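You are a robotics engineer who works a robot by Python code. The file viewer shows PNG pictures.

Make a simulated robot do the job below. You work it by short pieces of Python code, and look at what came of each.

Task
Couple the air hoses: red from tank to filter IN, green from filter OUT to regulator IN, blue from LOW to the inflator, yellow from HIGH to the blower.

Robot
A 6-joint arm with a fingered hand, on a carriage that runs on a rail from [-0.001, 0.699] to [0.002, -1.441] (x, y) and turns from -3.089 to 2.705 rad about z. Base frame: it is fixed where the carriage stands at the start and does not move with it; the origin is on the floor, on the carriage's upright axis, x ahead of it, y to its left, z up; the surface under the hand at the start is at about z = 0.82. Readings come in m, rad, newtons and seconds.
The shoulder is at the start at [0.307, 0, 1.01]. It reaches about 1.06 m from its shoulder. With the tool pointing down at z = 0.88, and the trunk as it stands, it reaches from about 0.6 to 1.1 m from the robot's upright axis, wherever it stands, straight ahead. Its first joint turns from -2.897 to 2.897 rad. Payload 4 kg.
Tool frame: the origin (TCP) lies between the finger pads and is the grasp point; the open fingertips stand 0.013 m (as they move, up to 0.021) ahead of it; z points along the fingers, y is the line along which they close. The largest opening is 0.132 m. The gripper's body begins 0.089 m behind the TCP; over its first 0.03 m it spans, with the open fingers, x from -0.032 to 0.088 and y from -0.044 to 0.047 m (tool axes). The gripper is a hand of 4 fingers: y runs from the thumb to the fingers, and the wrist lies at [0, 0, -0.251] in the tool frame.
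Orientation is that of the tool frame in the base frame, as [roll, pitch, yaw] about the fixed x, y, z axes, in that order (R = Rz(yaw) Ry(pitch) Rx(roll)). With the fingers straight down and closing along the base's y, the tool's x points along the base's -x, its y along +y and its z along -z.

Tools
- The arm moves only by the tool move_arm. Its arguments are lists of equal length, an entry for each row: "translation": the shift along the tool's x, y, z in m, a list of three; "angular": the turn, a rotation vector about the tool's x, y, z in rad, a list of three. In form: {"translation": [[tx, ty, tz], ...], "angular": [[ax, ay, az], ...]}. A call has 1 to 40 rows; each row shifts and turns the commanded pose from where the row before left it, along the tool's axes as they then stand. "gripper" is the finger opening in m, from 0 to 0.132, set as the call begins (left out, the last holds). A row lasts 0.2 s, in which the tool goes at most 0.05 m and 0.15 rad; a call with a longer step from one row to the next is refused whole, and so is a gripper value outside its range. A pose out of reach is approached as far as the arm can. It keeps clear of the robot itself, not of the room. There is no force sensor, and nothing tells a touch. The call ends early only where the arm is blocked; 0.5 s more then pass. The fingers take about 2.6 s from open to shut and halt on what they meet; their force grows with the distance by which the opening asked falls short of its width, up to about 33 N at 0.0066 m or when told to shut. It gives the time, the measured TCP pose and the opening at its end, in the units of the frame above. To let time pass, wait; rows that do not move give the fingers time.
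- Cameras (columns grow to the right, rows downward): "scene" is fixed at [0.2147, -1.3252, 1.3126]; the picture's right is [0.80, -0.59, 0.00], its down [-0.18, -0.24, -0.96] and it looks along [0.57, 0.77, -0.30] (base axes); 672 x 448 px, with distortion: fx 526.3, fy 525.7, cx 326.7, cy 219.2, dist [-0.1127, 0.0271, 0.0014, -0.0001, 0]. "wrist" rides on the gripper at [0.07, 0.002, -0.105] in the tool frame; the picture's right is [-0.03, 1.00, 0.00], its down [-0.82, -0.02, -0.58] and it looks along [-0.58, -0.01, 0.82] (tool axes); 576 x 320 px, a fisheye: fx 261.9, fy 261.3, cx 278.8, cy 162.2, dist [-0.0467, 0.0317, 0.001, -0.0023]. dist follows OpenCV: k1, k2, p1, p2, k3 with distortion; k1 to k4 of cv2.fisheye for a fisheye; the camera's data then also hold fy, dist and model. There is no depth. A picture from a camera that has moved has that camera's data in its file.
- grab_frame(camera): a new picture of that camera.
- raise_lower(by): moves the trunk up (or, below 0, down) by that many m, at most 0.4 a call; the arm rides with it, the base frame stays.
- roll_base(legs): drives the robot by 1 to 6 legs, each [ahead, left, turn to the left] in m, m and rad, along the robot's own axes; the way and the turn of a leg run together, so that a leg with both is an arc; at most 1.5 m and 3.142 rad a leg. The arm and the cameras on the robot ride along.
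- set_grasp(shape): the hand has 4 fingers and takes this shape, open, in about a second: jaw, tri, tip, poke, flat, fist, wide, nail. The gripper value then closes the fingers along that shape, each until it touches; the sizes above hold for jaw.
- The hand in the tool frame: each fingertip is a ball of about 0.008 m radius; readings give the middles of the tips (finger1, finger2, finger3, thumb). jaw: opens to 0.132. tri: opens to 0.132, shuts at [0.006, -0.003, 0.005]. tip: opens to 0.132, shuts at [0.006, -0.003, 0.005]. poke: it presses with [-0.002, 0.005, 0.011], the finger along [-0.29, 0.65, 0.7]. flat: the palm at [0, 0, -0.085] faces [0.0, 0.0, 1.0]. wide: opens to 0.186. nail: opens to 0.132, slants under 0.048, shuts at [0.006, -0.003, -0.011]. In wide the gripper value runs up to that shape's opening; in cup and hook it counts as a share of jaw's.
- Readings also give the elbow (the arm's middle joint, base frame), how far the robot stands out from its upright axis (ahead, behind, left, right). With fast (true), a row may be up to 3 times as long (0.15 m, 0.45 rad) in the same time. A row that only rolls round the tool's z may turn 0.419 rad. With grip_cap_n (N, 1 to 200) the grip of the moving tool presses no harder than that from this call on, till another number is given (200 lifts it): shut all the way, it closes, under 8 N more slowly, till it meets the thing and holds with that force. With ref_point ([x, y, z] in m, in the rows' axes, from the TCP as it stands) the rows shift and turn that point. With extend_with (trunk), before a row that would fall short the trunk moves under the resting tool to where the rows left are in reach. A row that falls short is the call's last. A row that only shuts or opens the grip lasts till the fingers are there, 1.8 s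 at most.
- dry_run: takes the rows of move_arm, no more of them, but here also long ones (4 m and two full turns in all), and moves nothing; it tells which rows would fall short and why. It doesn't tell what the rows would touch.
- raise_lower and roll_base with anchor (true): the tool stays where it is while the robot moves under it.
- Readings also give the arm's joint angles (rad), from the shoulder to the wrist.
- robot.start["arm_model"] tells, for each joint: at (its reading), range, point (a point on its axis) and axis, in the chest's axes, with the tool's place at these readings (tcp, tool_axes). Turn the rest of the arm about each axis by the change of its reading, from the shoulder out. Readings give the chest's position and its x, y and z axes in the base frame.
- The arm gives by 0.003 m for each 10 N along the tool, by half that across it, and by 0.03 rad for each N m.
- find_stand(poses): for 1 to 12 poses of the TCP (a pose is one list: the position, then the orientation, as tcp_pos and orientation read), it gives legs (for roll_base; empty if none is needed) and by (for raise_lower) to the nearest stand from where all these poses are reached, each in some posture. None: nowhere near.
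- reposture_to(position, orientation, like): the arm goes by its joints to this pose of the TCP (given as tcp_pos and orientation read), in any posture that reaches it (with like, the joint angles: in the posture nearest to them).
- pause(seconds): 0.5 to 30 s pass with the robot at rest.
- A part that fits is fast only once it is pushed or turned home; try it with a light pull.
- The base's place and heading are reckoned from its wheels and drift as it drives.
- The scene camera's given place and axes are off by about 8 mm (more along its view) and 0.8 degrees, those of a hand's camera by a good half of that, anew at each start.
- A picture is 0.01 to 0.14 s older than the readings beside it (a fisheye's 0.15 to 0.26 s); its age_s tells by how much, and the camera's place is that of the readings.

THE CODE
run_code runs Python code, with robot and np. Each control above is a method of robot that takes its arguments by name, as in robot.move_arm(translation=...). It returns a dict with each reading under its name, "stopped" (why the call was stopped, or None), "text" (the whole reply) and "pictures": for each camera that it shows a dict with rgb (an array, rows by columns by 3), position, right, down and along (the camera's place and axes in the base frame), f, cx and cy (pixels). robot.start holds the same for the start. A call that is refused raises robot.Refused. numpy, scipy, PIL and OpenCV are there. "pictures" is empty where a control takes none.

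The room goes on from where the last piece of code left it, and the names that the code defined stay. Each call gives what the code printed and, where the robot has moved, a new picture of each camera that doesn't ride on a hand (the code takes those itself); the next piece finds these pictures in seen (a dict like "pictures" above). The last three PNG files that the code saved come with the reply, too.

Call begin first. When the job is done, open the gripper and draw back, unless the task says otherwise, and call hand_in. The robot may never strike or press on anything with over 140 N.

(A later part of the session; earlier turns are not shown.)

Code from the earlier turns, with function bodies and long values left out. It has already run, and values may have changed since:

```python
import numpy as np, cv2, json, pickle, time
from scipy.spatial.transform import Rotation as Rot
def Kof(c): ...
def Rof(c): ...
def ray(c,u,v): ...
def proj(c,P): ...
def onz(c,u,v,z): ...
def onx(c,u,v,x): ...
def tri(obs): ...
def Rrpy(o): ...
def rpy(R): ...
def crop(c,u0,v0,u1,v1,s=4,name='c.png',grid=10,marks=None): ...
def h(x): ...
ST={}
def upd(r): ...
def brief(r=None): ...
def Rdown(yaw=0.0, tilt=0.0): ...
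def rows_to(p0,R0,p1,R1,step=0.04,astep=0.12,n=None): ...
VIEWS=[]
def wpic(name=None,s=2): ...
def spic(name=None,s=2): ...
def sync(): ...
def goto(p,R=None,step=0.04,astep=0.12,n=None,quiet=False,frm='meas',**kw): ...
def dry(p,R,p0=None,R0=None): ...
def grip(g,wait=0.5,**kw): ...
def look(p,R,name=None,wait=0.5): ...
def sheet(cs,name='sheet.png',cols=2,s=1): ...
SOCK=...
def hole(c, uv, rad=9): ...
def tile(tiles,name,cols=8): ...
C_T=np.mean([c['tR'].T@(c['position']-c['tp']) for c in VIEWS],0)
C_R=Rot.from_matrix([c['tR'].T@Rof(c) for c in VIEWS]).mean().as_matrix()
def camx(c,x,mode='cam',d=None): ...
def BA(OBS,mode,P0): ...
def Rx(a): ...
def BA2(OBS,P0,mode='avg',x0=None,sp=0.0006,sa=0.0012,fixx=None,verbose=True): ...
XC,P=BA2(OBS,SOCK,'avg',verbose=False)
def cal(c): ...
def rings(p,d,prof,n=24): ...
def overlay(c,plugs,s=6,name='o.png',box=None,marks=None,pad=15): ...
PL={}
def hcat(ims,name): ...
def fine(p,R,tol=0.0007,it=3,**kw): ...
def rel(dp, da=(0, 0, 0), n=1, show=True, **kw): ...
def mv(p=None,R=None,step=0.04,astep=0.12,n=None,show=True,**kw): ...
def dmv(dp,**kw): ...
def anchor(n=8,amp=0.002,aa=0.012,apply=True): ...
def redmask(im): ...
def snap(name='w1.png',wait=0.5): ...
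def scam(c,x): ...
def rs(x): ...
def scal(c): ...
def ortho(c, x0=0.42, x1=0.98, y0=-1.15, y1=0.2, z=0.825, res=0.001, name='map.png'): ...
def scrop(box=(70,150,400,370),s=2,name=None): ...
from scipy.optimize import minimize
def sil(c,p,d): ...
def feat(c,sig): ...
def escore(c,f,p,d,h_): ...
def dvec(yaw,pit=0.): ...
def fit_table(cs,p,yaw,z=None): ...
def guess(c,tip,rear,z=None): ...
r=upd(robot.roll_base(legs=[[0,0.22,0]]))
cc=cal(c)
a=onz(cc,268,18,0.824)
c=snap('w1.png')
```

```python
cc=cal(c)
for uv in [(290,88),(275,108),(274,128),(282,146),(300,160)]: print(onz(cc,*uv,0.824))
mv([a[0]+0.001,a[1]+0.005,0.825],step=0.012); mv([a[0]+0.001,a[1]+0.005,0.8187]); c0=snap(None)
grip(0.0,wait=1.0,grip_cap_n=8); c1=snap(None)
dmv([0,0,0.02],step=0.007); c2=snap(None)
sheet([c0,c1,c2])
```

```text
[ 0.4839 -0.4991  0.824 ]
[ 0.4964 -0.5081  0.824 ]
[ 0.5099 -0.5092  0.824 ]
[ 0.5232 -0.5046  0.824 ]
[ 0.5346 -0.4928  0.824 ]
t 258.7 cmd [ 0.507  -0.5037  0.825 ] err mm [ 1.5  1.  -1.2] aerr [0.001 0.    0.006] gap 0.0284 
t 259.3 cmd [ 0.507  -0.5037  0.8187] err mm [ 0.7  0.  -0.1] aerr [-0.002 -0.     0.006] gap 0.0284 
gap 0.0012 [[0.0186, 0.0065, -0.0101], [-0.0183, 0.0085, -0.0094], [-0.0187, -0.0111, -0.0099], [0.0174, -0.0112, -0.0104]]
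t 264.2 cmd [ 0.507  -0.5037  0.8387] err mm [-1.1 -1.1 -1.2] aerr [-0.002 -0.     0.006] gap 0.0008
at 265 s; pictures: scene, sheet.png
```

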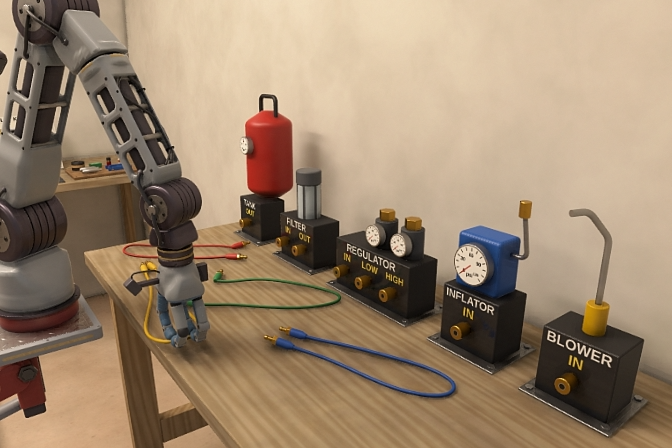

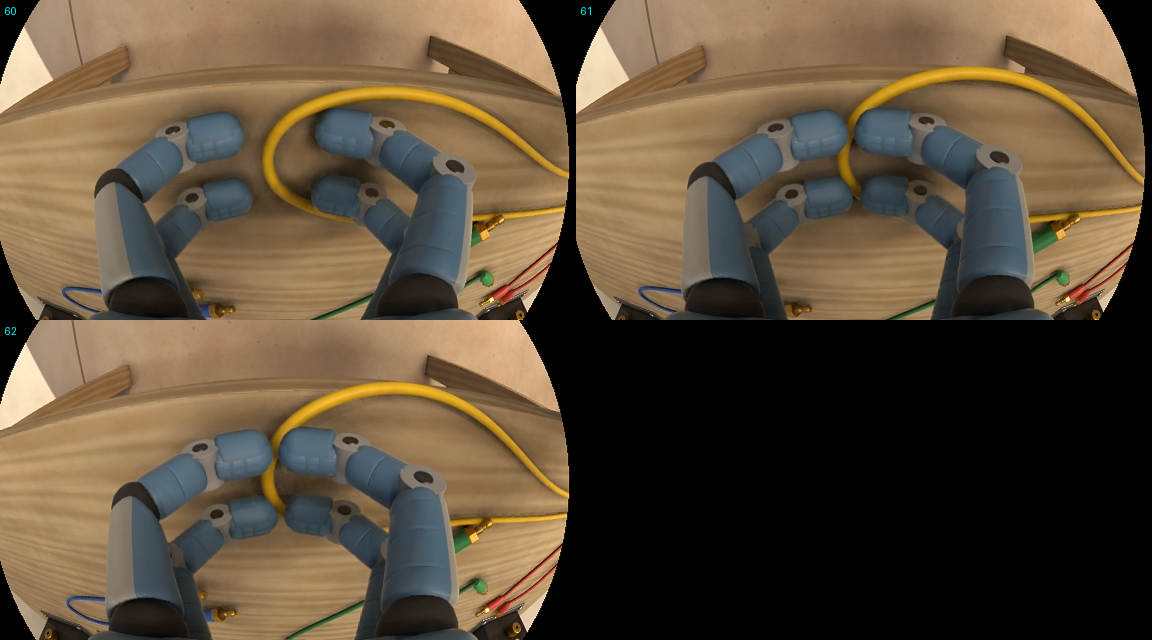

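```python
ims=[]
mv([0.53,-0.62,0.832],step=0.012); ims.append(scrop((70,228,470,448)))
mv([0.535,-0.76,0.832],step=0.012); ims.append(scrop((70,228,470,448)))
tile(ims,'c1.png',2); c=snap()
```

```text
t 267.1 cmd [ 0.53  -0.62   0.832] err mm [-0.7 -0.1 -1.2] aerr [0.001 0.    0.006] gap 0.0008 
t 270.1 cmd [ 0.535 -0.76   0.832] err mm [-0.5  1.6 -0.4] aerr [0.001 0.    0.006] gap 0.0008
at 271 s; pictures: scene, c1.png, w1.png
```

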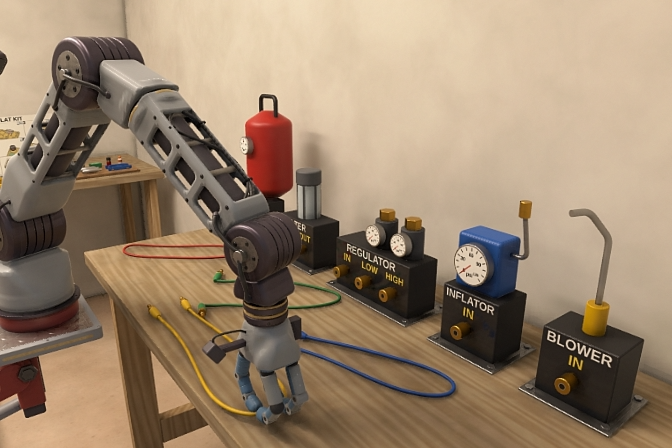

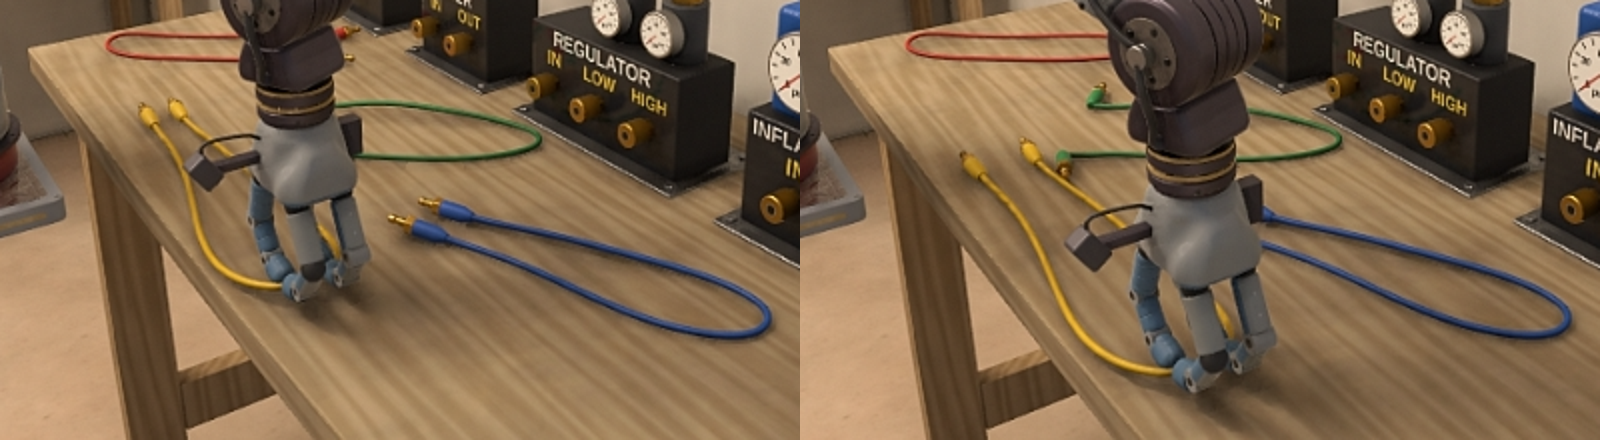

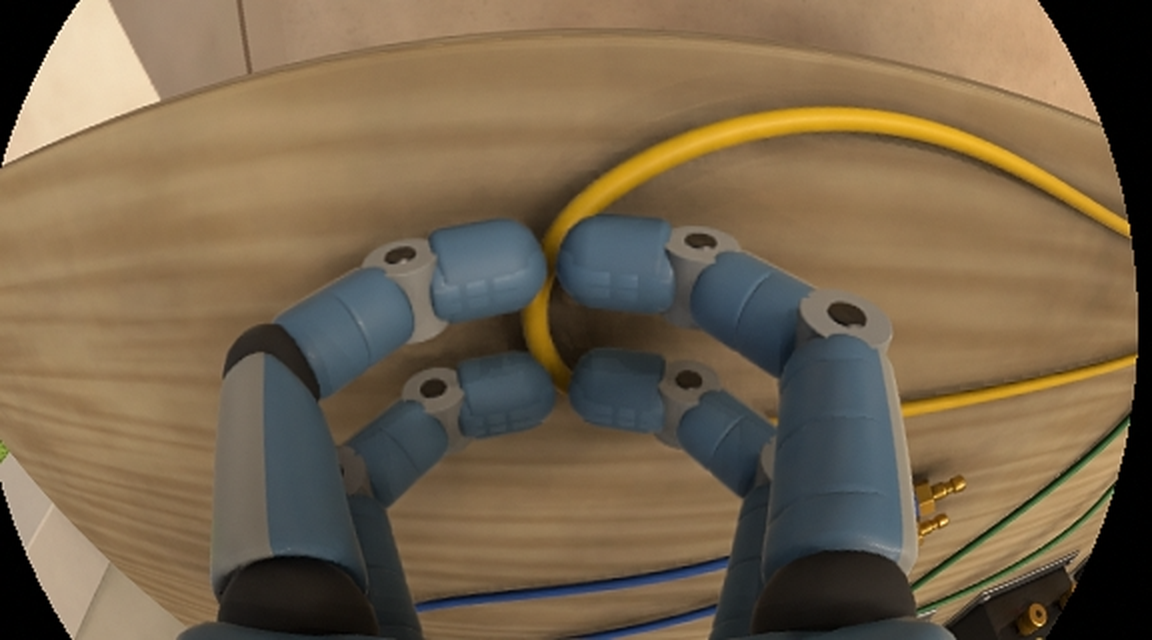

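```python
dmv([0,0,0.008])
r=upd(robot.roll_base(legs=[[0,-0.33,0]])); sync(); brief(); print(r['robot x, y, heading'])
ims=[scrop((70,228,470,448))]
mv([0.60,-1.11,0.84],Rdown(0.15),step=0.01,astep=0.03); ims.append(scrop((70,228,470,448)))
tile(ims,'c1.png',2); c=snap()
```

```text
t 271.4 cmd [ 0.535 -0.76   0.84 ] err mm [0.  1.1 1. ] aerr [-0.002 -0.     0.006] gap 0.0008 
t 273.8 p [0.5347, -1.0896, 0.8396] o [3.141, 0.0, -3.136] gap 0.0008 stopped None q [1.204, 0.717, 0.0, 1.553, 0.0, 0.869, -2.772]
[-0.0004, -0.5134, 0.008]
t 276.6 cmd [ 0.6  -1.11  0.84] err mm [-0.4 -1.2  0.6] aerr [ 0.001 -0.001 -0.002] gap 0.0008
at 277 s; pictures: scene, c1.png, w1.png
```

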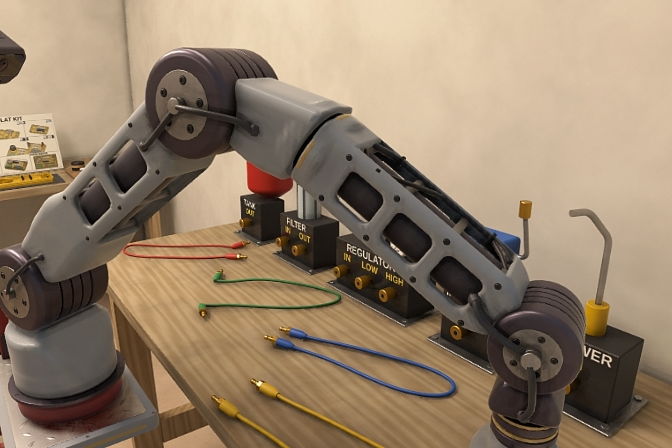

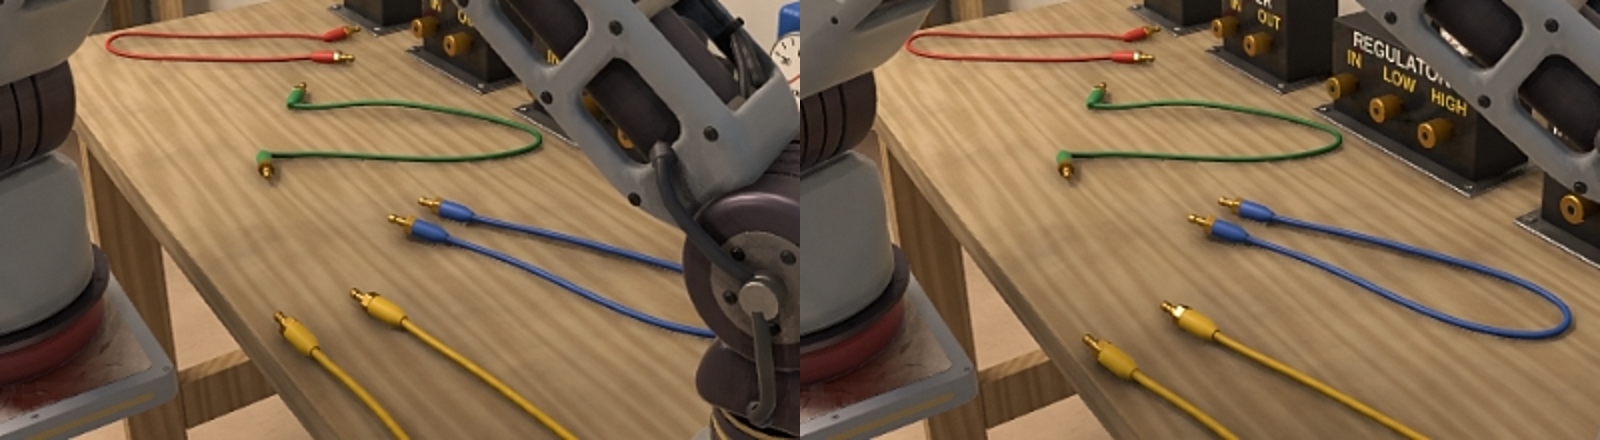

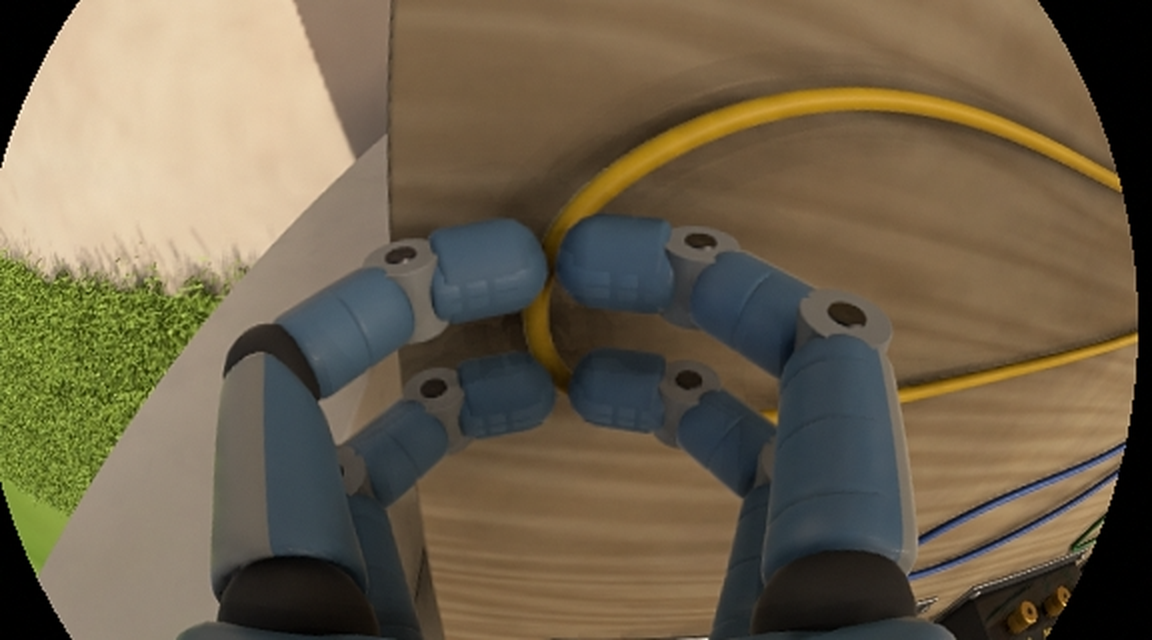

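```python
mv([0.70,-1.11,0.835],Rdown(0.27),step=0.01,astep=0.03)
mv([0.70,-1.11,0.821],step=0.007); grip(0.035,wait=0.7)
mv([0.70,-1.11,0.87],step=0.015); c=snap('w1.png')
mv([0.68,-0.95,1.02],Rdown(0)); c=snap('w2.png')
mv([0.68,-0.45,1.02],Rdown(0)); c=snap(None)
ortho(scal(spic()),name='map.png')
```

```text
t 279.8 cmd [ 0.7   -1.11   0.835] err mm [-0.2 -1.   0.5] aerr [-0.     0.004 -0.   ] gap 0.0007 
t 280.7 cmd [ 0.7   -1.11   0.821] err mm [-0.7 -2.1  0.7] aerr [-0.002  0.002 -0.   ] gap 0.0005 
gap 0.0341 [[0.0185, 0.026, -0.0105], [-0.0179, 0.0264, -0.0113], [-0.0177, -0.026, -0.0113], [0.0182, -0.0265, -0.0104]]
t 283.8 cmd [ 0.7  -1.11  0.87] err mm [-0.8 -2.1  1.4] aerr [-0.002  0.002 -0.   ] gap 0.0341 
t 286.0 cmd [ 0.68 -0.95  1.02] err mm [ 1.5 -0.9 -1.4] aerr [-0.004 -0.001 -0.004] gap 0.0341 
t 289.5 cmd [ 0.68 -0.45  1.02] err mm [ 1.9  2.7 -1.4] aerr [-0.007 -0.001 -0.002] gap 0.0341
at 290 s; pictures: scene, w1.png, w2.png, map.png
```

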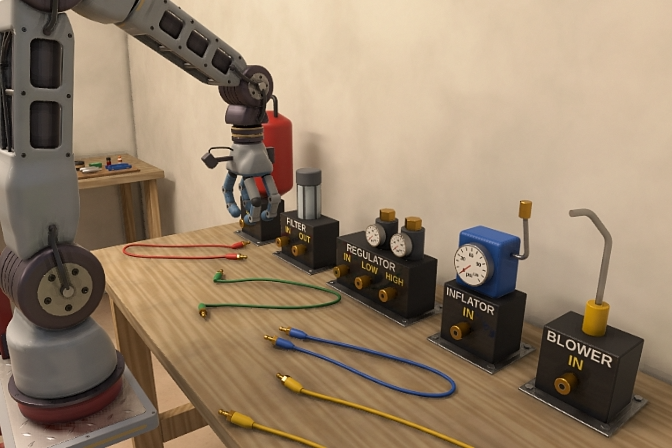

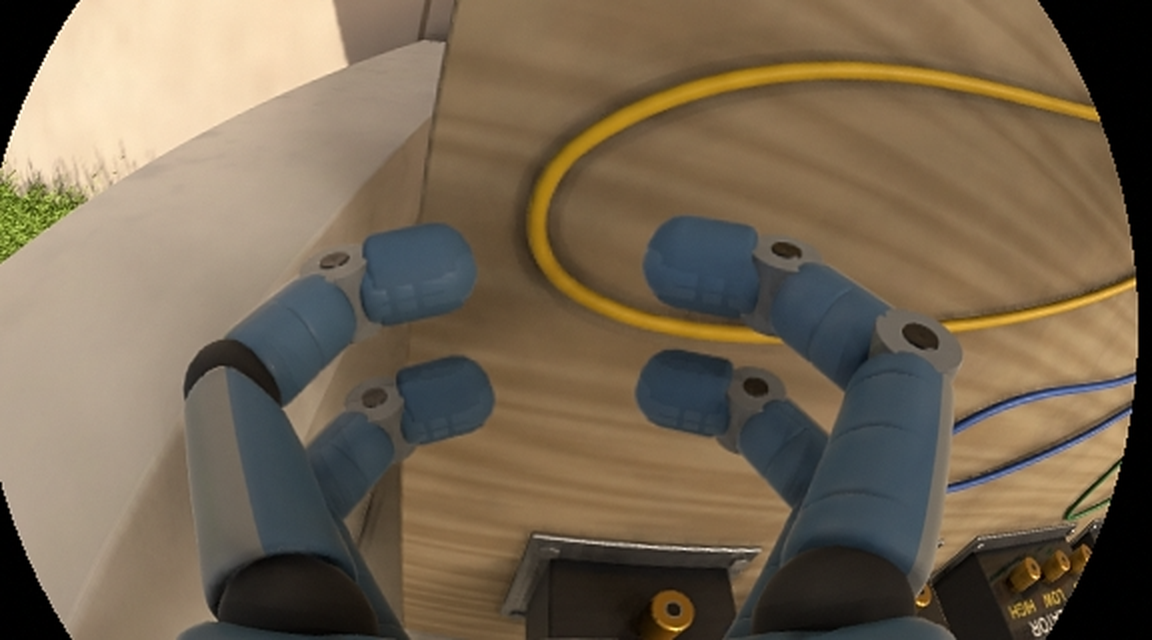

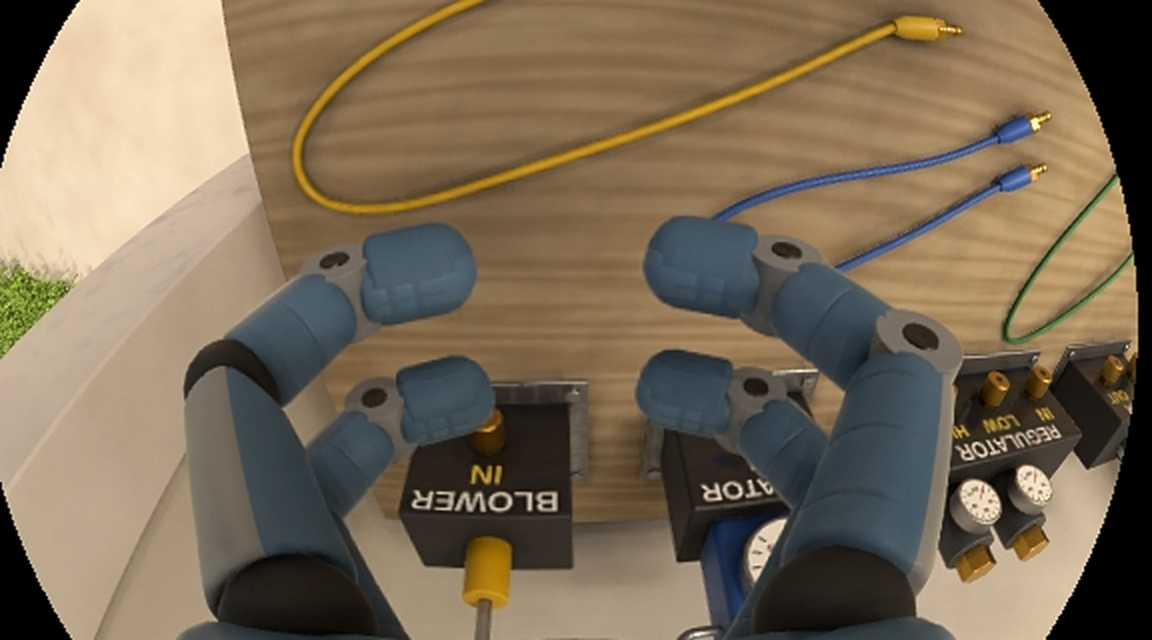

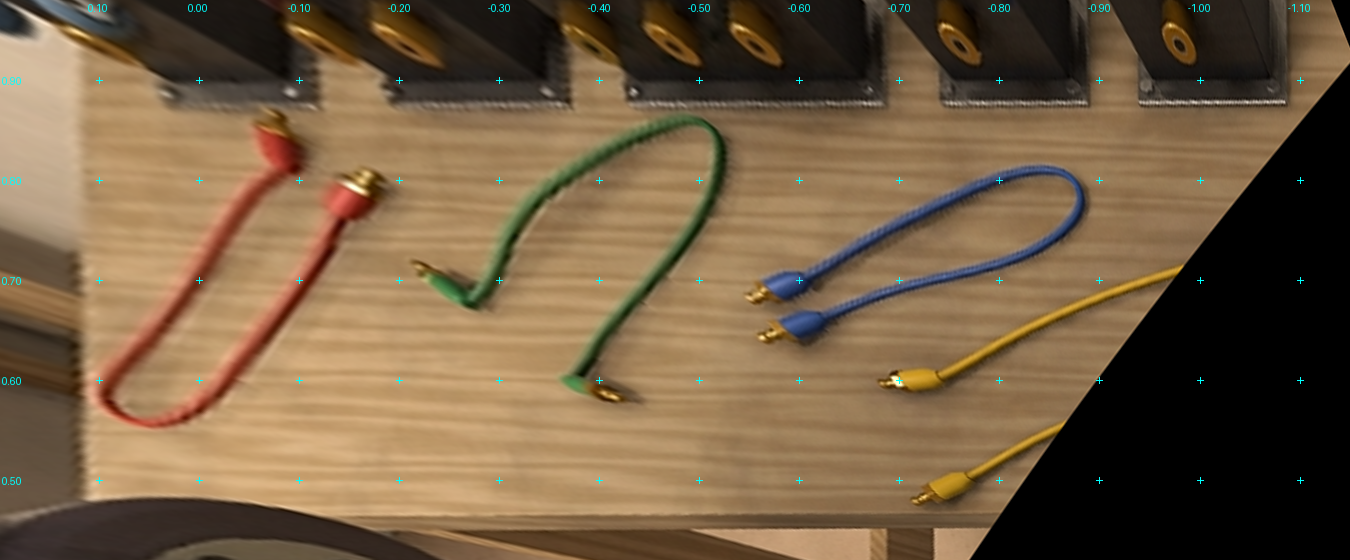

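```python
def drive(dy):
    r=upd(robot.roll_base(legs=[[0,dy,0]])); sync(); brief(); print(r['robot x, y, heading']); anchor(6)
def camc(c):
    # best estimate of the camera: mean of the TCP reading and the picture's data
    return camx(c,XC,'avg')
def survey(keys,poses,rad=9):
    ob=[]; cs=[]
    for p,R in poses:
        mv(p,R,show=False); c=snap(None); cs.append(c); cc=camc(c)
        for k in keys:
            uv=proj(cc,SOCK[k]); b=hole(c,uv,rad)
            if b is not None and b[2]>20: ob.append((c['id'],k,b[0]))
    print([(i,k) for i,k,_ in ob])
    ok=[k for k in keys if sum(kk==k for _,kk,_ in ob)>=2]
    _,P=BA2([o for o in ob if o[1] in ok],SOCK,'avg',fixx=XC)
    for k in P: print(k,'moved mm',np.round((P[k]-SOCK[k])*1e3,1))
    SOCK.update(P); return cs
mv([0.70,-0.45,1.0],Rdown(0),gripper=0.05)
upd(robot.set_grasp(shape='jaw'))
drive(0.213)
cs=survey(['tank','fIN','fOUT'],[([0.77,-0.26,0.90],Rdown(0)),([0.79,-0.20,0.89],Rdown(-0.4)),([0.76,-0.15,0.93],Rdown(-0.3,0.2)),([0.78,-0.09,0.90],Rdown(0.4)),([0.79,-0.03,0.89],Rdown(0)),([0.78,0.02,0.90],Rdown(-0.4)),([0.80,-0.07,0.93],Rdown(0,0.1))])
sheet(cs)
```

```text
t 290.6 cmd [ 0.7  -0.45  1.  ] err mm [ 0.3  1.7 -1.4] aerr [-0.002  0.001 -0.003] gap 0.0497 
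t 293.3 p [0.7003, -0.2319, 0.9992] o [-3.14, 0.001, 3.14] gap 0.1314 stopped None q [-0.154, 0.061, 0.0, 2.114, -0.002, 0.965, -1.407]
[0.0021, -0.2983, 0.006]
anchor mean mm [ 1.05 -0.93  0.22] rad [0.0023 0.0005 0.0002] sd [0.53 0.93 0.31] [0.0007 0.0011 0.0027]
[(68, 'fIN'), (68, 'fOUT'), (69, 'tank'), (69, 'fIN'), (69, 'fOUT'), (70, 'fIN'), (70, 'fOUT'), (71, 'tank'), (71, 'fIN'), (71, 'fOUT'), (72, 'tank'), (72, 'fIN'), (73, 'tank'), (74, 'tank'), (74, 'fOUT')]
avg cost 4.353342413524438 rms px 0.06919469731004425 x [0. 0. 0. 0. 0. 0.] sd [0.004 0.004 0.004 0.008 0.008 0.008]
   fIN [ 0.8678 -0.2315  0.8705] [0.7 0.5 0.6]
   fOUT [ 0.8681 -0.3076  0.8705] [0.8 0.8 0.7]
   tank [ 0.8683 -0.0294  0.8696] [0.6 0.3 0.6]
fIN moved mm [0.  0.  0.6]
fOUT moved mm [0.  0.  0.6]
tank moved mm [ 1.   0.1 -0.1]
at 309 s; pictures: scene, sheet.png
```

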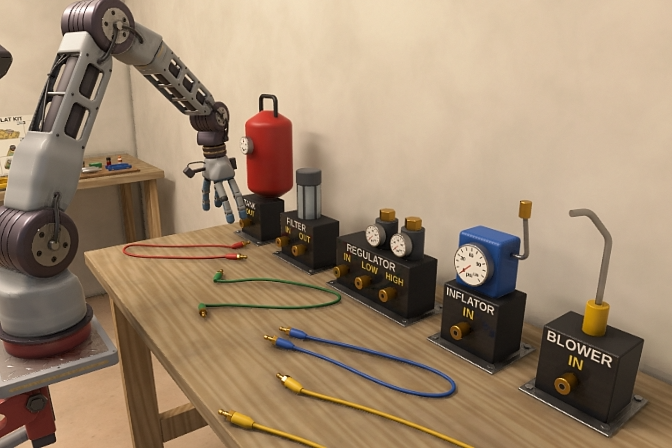

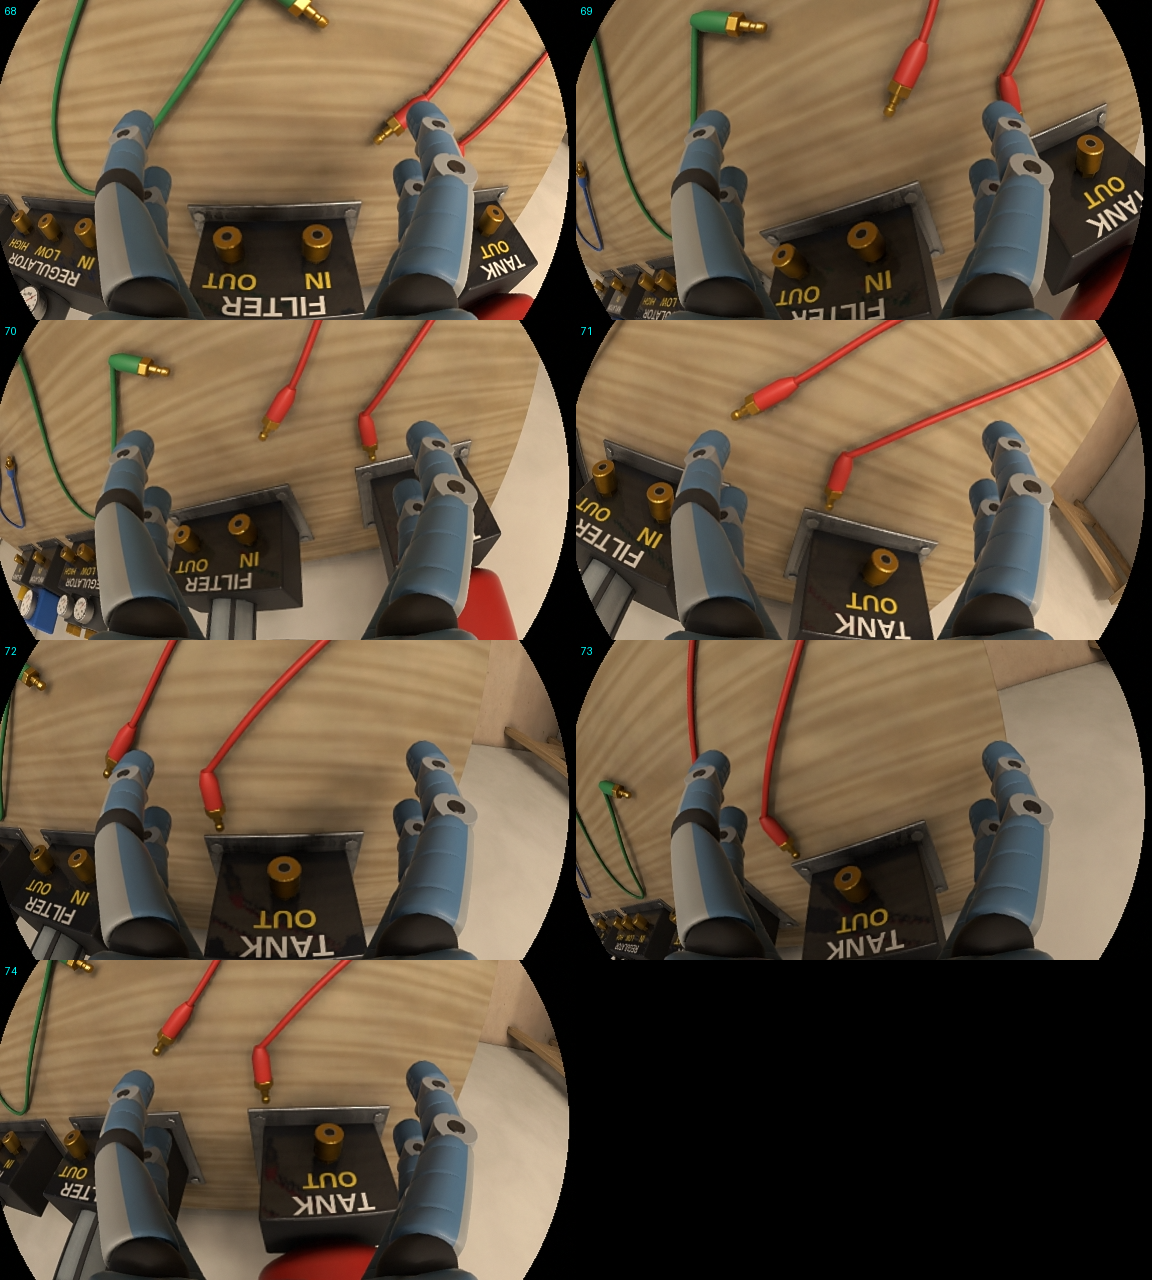

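```python
p,d=fit_table([camc(VIEWS[i]) for i in (71,72,74)],PL['redA'][0],0.046); PL['redA']=(p,d)
mv([0.77,-0.085,0.90],Rdown(-0.2))
upd(robot.set_grasp(shape='nail'))
g=p-0.028*d; yaw=-0.2; g[1]+=0.0015
mv([0.80,g[1],0.88],Rdown(yaw),gripper=0.032); upd(robot.pause(seconds=1.5))
mv([g[0],g[1],0.845],step=0.012); c=snap(); print(ST['r']['fingertips'])
p,d=fit_table(camc(c),p,0.046); overlay(camc(c),[(p,d)],name='o1.png')
```

```text
plug hexfront [ 0.8474 -0.0853  0.8288] yaw 0.037 score 0.714
t 309.8 cmd [ 0.77  -0.085  0.9  ] err mm [-1.2  0.9 -2.6] aerr [-0.001 -0.002 -0.003] gap 0.1314 
t 311.3 cmd [ 0.8    -0.0848  0.88  ] err mm [0.1 1.  0.2] aerr [-0.003  0.001  0.   ] gap 0.1164 
t 314.1 cmd [ 0.8194 -0.0848  0.845 ] err mm [ 0.9 -1.4 -3.1] aerr [-0.003 -0.001  0.002] gap 0.033 
[[0.0182, 0.0241, -0.0106], [-0.0177, 0.0239, -0.0117], [-0.0187, -0.0242, -0.0112], [0.0183, -0.0236, -0.0108]]
plug hexfront [ 0.847  -0.0855  0.8288] yaw 0.031 score 0.717
at 315 s; pictures: scene, w1.png, o1.png
```

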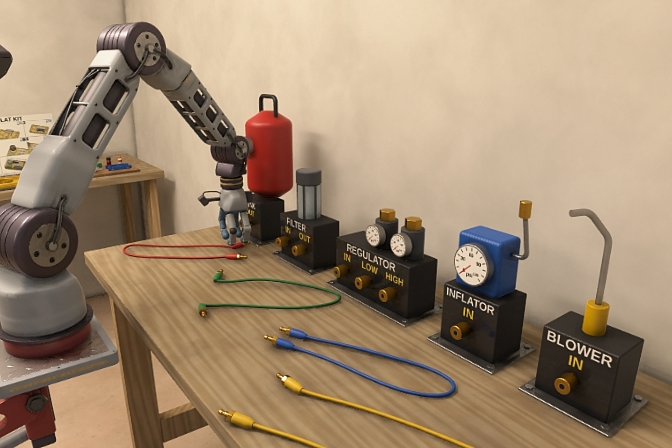

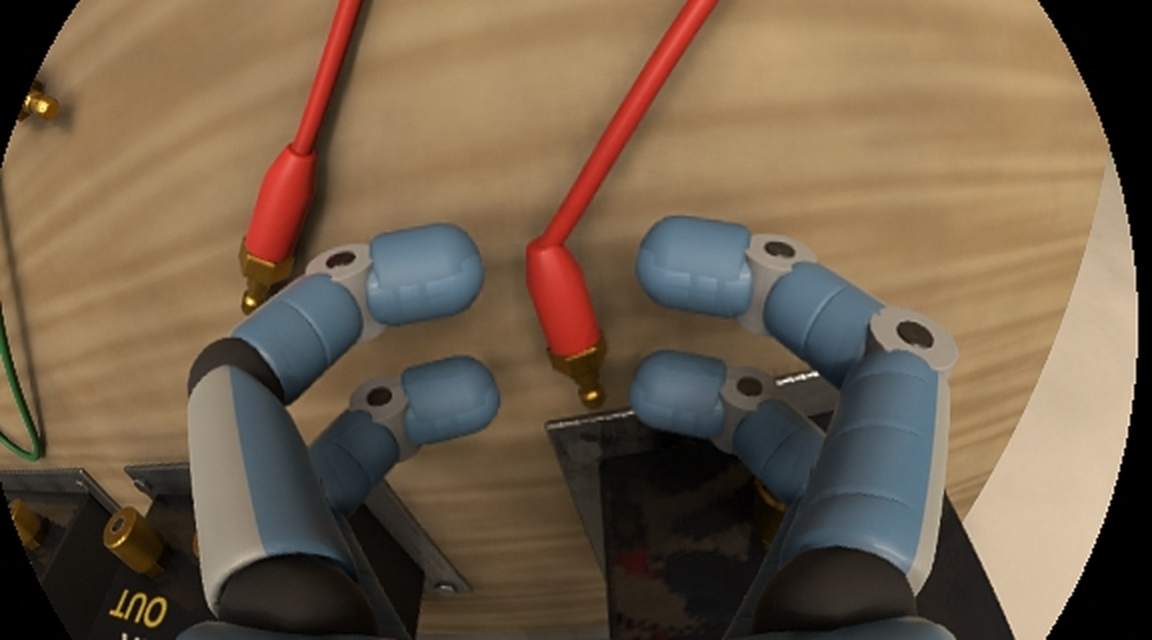

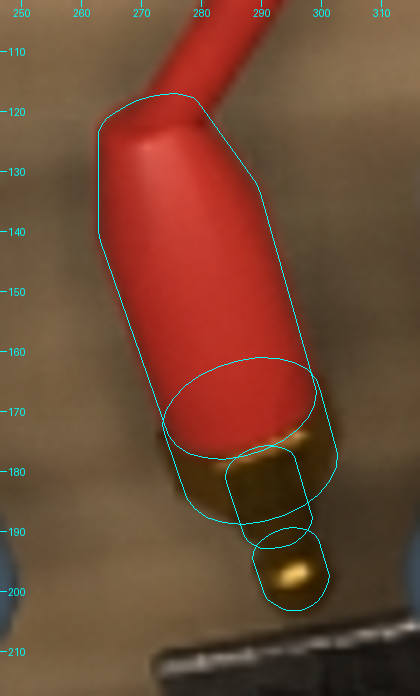

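```python
anchor(6)
def pick(g,yaw,z=0.8187,cap=12,lift=0.03):
    mv([g[0],g[1],0.826],Rdown(yaw),step=0.01,show=False); mv([g[0],g[1],z]); c0=snap(None)
    grip(0.0,wait=1.0,grip_cap_n=5); c1=snap(None)
    dmv([0,0,0.008],step=0.004,show=False); grip(0.0,wait=0.7,grip_cap_n=cap)
    dmv([0,0,lift-0.008],step=0.008); c2=snap('w1.png')
    hcat([crop(c,235,95,335,255,s=4,name=None) for c in (c0,c1,c2)],'c1.png')
    return c0,c1,c2
g=p-0.0285*d; g[1]+=0.001
c0,c1,c2=pick(g,-0.16)
```

```text
anchor mean mm [-0.3  -0.62 -1.45] rad [-0.0021 -0.0013 -0.0039] sd [0.93 0.21 0.85] [0.0011 0.0009 0.002 ]
t 318.9 cmd [ 0.8185 -0.0854  0.8187] err mm [-0.4  0.4  0.6] aerr [-0.002  0.     0.003] gap 0.033 
gap 0.0072 [[0.018, 0.0075, -0.0102], [-0.0189, 0.0139, -0.0105], [-0.0178, -0.0138, -0.0118], [0.0174, -0.0108, -0.0117]]
gap 0.0061 [[0.0185, 0.0069, -0.0104], [-0.0175, 0.012, -0.0122], [-0.0178, -0.0138, -0.0118], [0.0172, -0.0099, -0.0105]]
t 326.0 cmd [ 0.8185 -0.0854  0.8487] err mm [ 0.6 -0.2  0.4] aerr [ 0.    -0.     0.002] gap 0.006
at 327 s; pictures: scene, w1.png, c1.png
```

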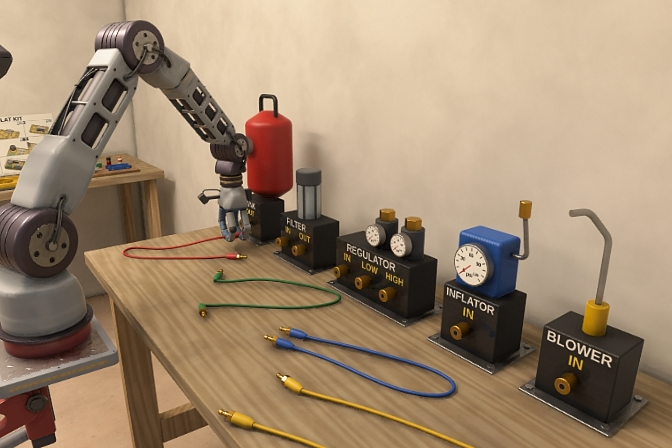

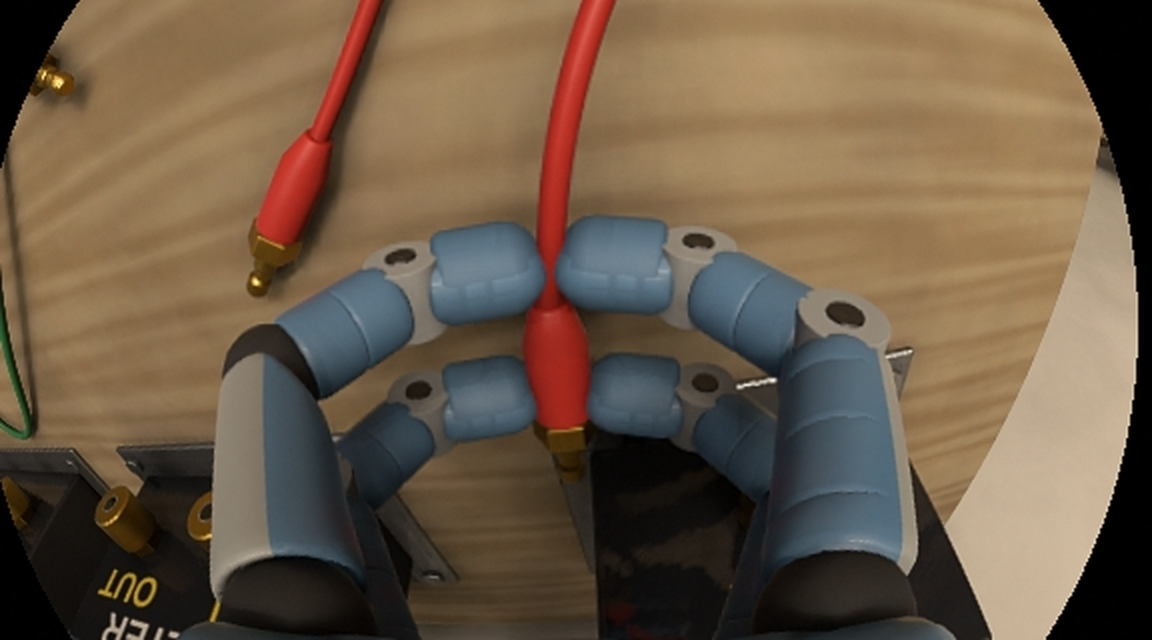

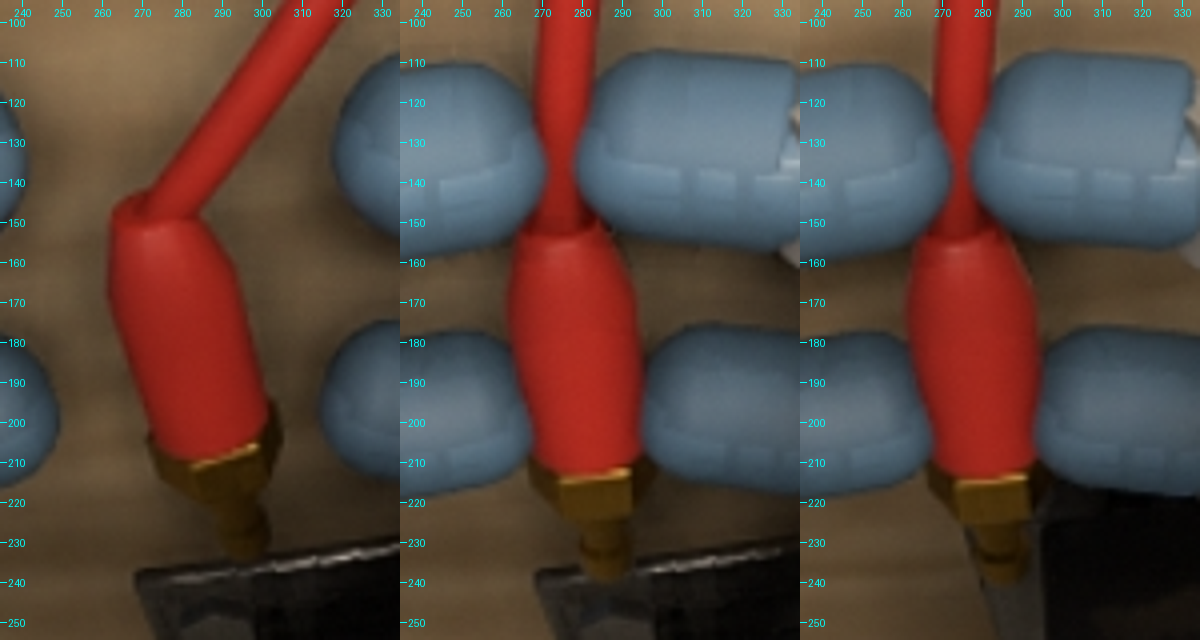

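```python
def toolcam(c):
    o=dict(c); o['position']=C_T+XC[:3]; R=C_R@Rot.from_rotvec(XC[3:]).as_matrix(); 
    # express in a frame like the base at yaw 0: X=-x_tool, Y=y_tool, Z=-z_tool
    M=np.diag([-1.,1,-1]); o['position']=M@o['position']; o['right'],o['down'],o['along']=(M@R).T; return o
def fit_hand(cs,x0=None,zc=0.0103,free=True,verbose=True):
    cs=[toolcam(c) for c in (cs if isinstance(cs,list) else [cs])]
    # x: X,Y of the point s=-0.012 (mm), yaw*30, pitch*30 ; Z fixed
    x=np.array([18.,0,0,0]) if x0 is None else np.array(x0,float)
    def pd(x): d=dvec(x[2]/30,x[3]/30); return np.array([x[0]/1e3,x[1]/1e3,zc])+0.012*d,d
    for sig,h_,st in [(2.0,2.0,1.5),(0.7,1.0,0.5)]:
        fs=[feat(c,sig) for c in cs]
        o=minimize(lambda x:-sum(escore(c,f,*pd(x),h_) for c,f in zip(cs,fs))/len(cs)+(1e-4 if free else 10)*x[3]**2,x,method='Nelder-Mead',options=dict(initial_simplex=np.vstack([x,x+st*np.eye(4)]),xatol=0.02,fatol=1e-5)); x=o.x
    p,d=pd(x)
    if verbose: print('in hand: hexfront mm',np.round(p*1e3,1),'tip',np.round((p+.018*d)*1e3,1),'yaw %.3f pitch %.3f score %.3f'%(x[2]/30,x[3]/30,-o.fun))
    return p,d,x
mv([0.78,-0.05,0.865],Rdown(-0.06),step=0.01,astep=0.04); c=snap('w1.png')
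for cc in (c0,c1,c): 
    ph,dh,xh=fit_hand(cc,zc=0.0098 if cc is not c else 0.0103,x0=[16.5,1,5,0] if cc is c0 else None)
for zc in (0.009,0.0115): fit_hand(c,zc=zc)
overlay(toolcam(c),[(ph,dh)],s=8,name='o1.png')
```

```text
t 331.7 cmd [ 0.78  -0.05   0.865] err mm [-0.7 -0.2  0.3] aerr [0.002 0.002 0.001] gap 0.0056 
in hand: hexfront mm [27.7  5.2 10. ] tip [45.4  8.7 10.2] yaw 0.197 pitch 0.013 score 0.685
in hand: hexfront mm [30.5  1.4 10.4] tip [48.4  2.9 11.2] yaw 0.080 pitch 0.048 score 0.705
in hand: hexfront mm [31.5  0.7 11.2] tip [49.4  1.8 12.6] yaw 0.057 pitch 0.078 score 0.721
in hand: hexfront mm [32.5  0.6 10.1] tip [50.4  1.6 11.8] yaw 0.055 pitch 0.095 score 0.716
in hand: hexfront mm [30.6  0.8 12.3] tip [48.5  1.8 13.4] yaw 0.058 pitch 0.064 score 0.723
at 332 s; pictures: scene, w1.png, o1.png
```

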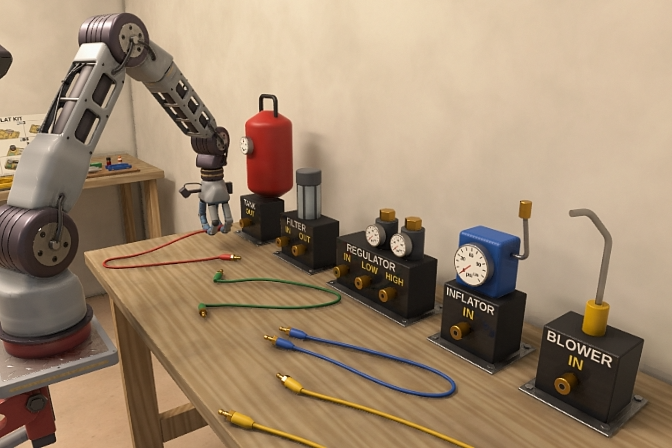

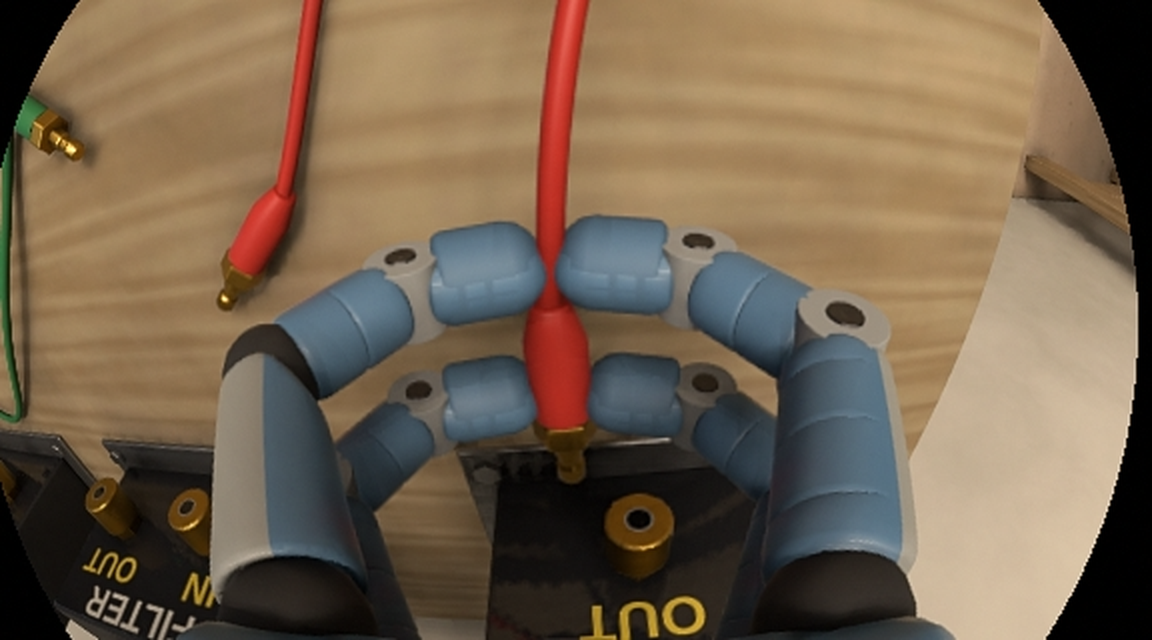

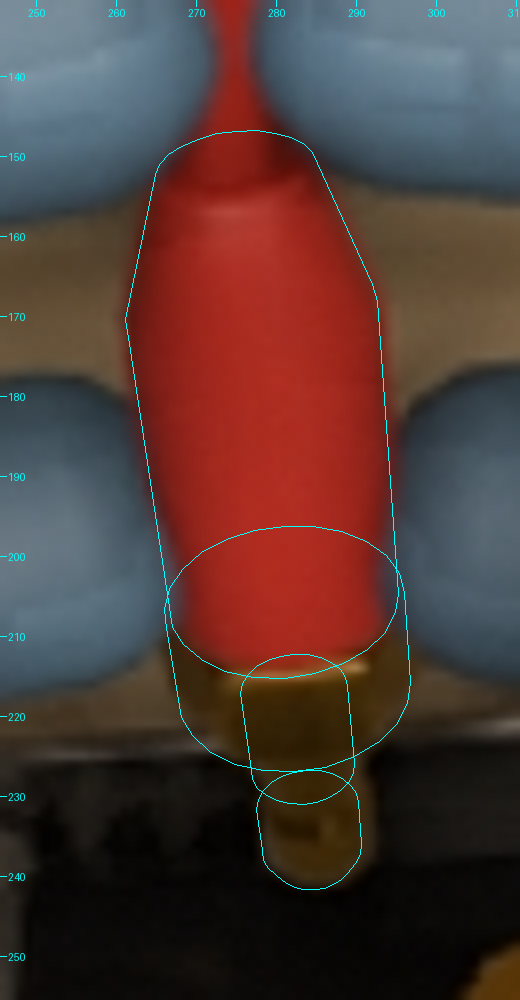

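```python
def enh(c,g=0.6):
    o=dict(c); o['rgb']=(255*(c['rgb']/255.)**g).astype(np.uint8); return o
p0h,d0h,_=fit_hand(c0,zc=0.0098,x0=[16.5,1,5,0],free=False)
def arcs(p,d):
    a=np.cross(d,[0,0,1.]); a/=np.linalg.norm(a); up=np.cross(a,d)
    t=np.linspace(-0.9,0.9,9)
    return {n:p+d*s_+r*(np.outer(np.sin(t),a)+np.outer(np.cos(t),up)) for n,s_,r in [('rear',-0.040,0.0045),('hex',-0.008,0.0074),('groove',0.0115,0.0036)]}
ims=[]
for cc,(pp,dd) in [(c0,(p0h,d0h)),(c,(ph,dh))]:
    tc=toolcam(enh(cc)); ims.append(overlay(tc,[(pp,dd)],s=9,name=None,box=(250,135,310,250),marks=proj(tc,np.vstack(list(arcs(pp,dd).values())))))
    ims.append(crop(tc,255,135,305,250,s=9,name=None))
hcat(ims,'o1.png')
```

```text
in hand: hexfront mm [27.8  5.2  9.8] tip [45.4  8.7  9.8] yaw 0.196 pitch 0.000 score 0.682
at 332 s; pictures: o1.png
```

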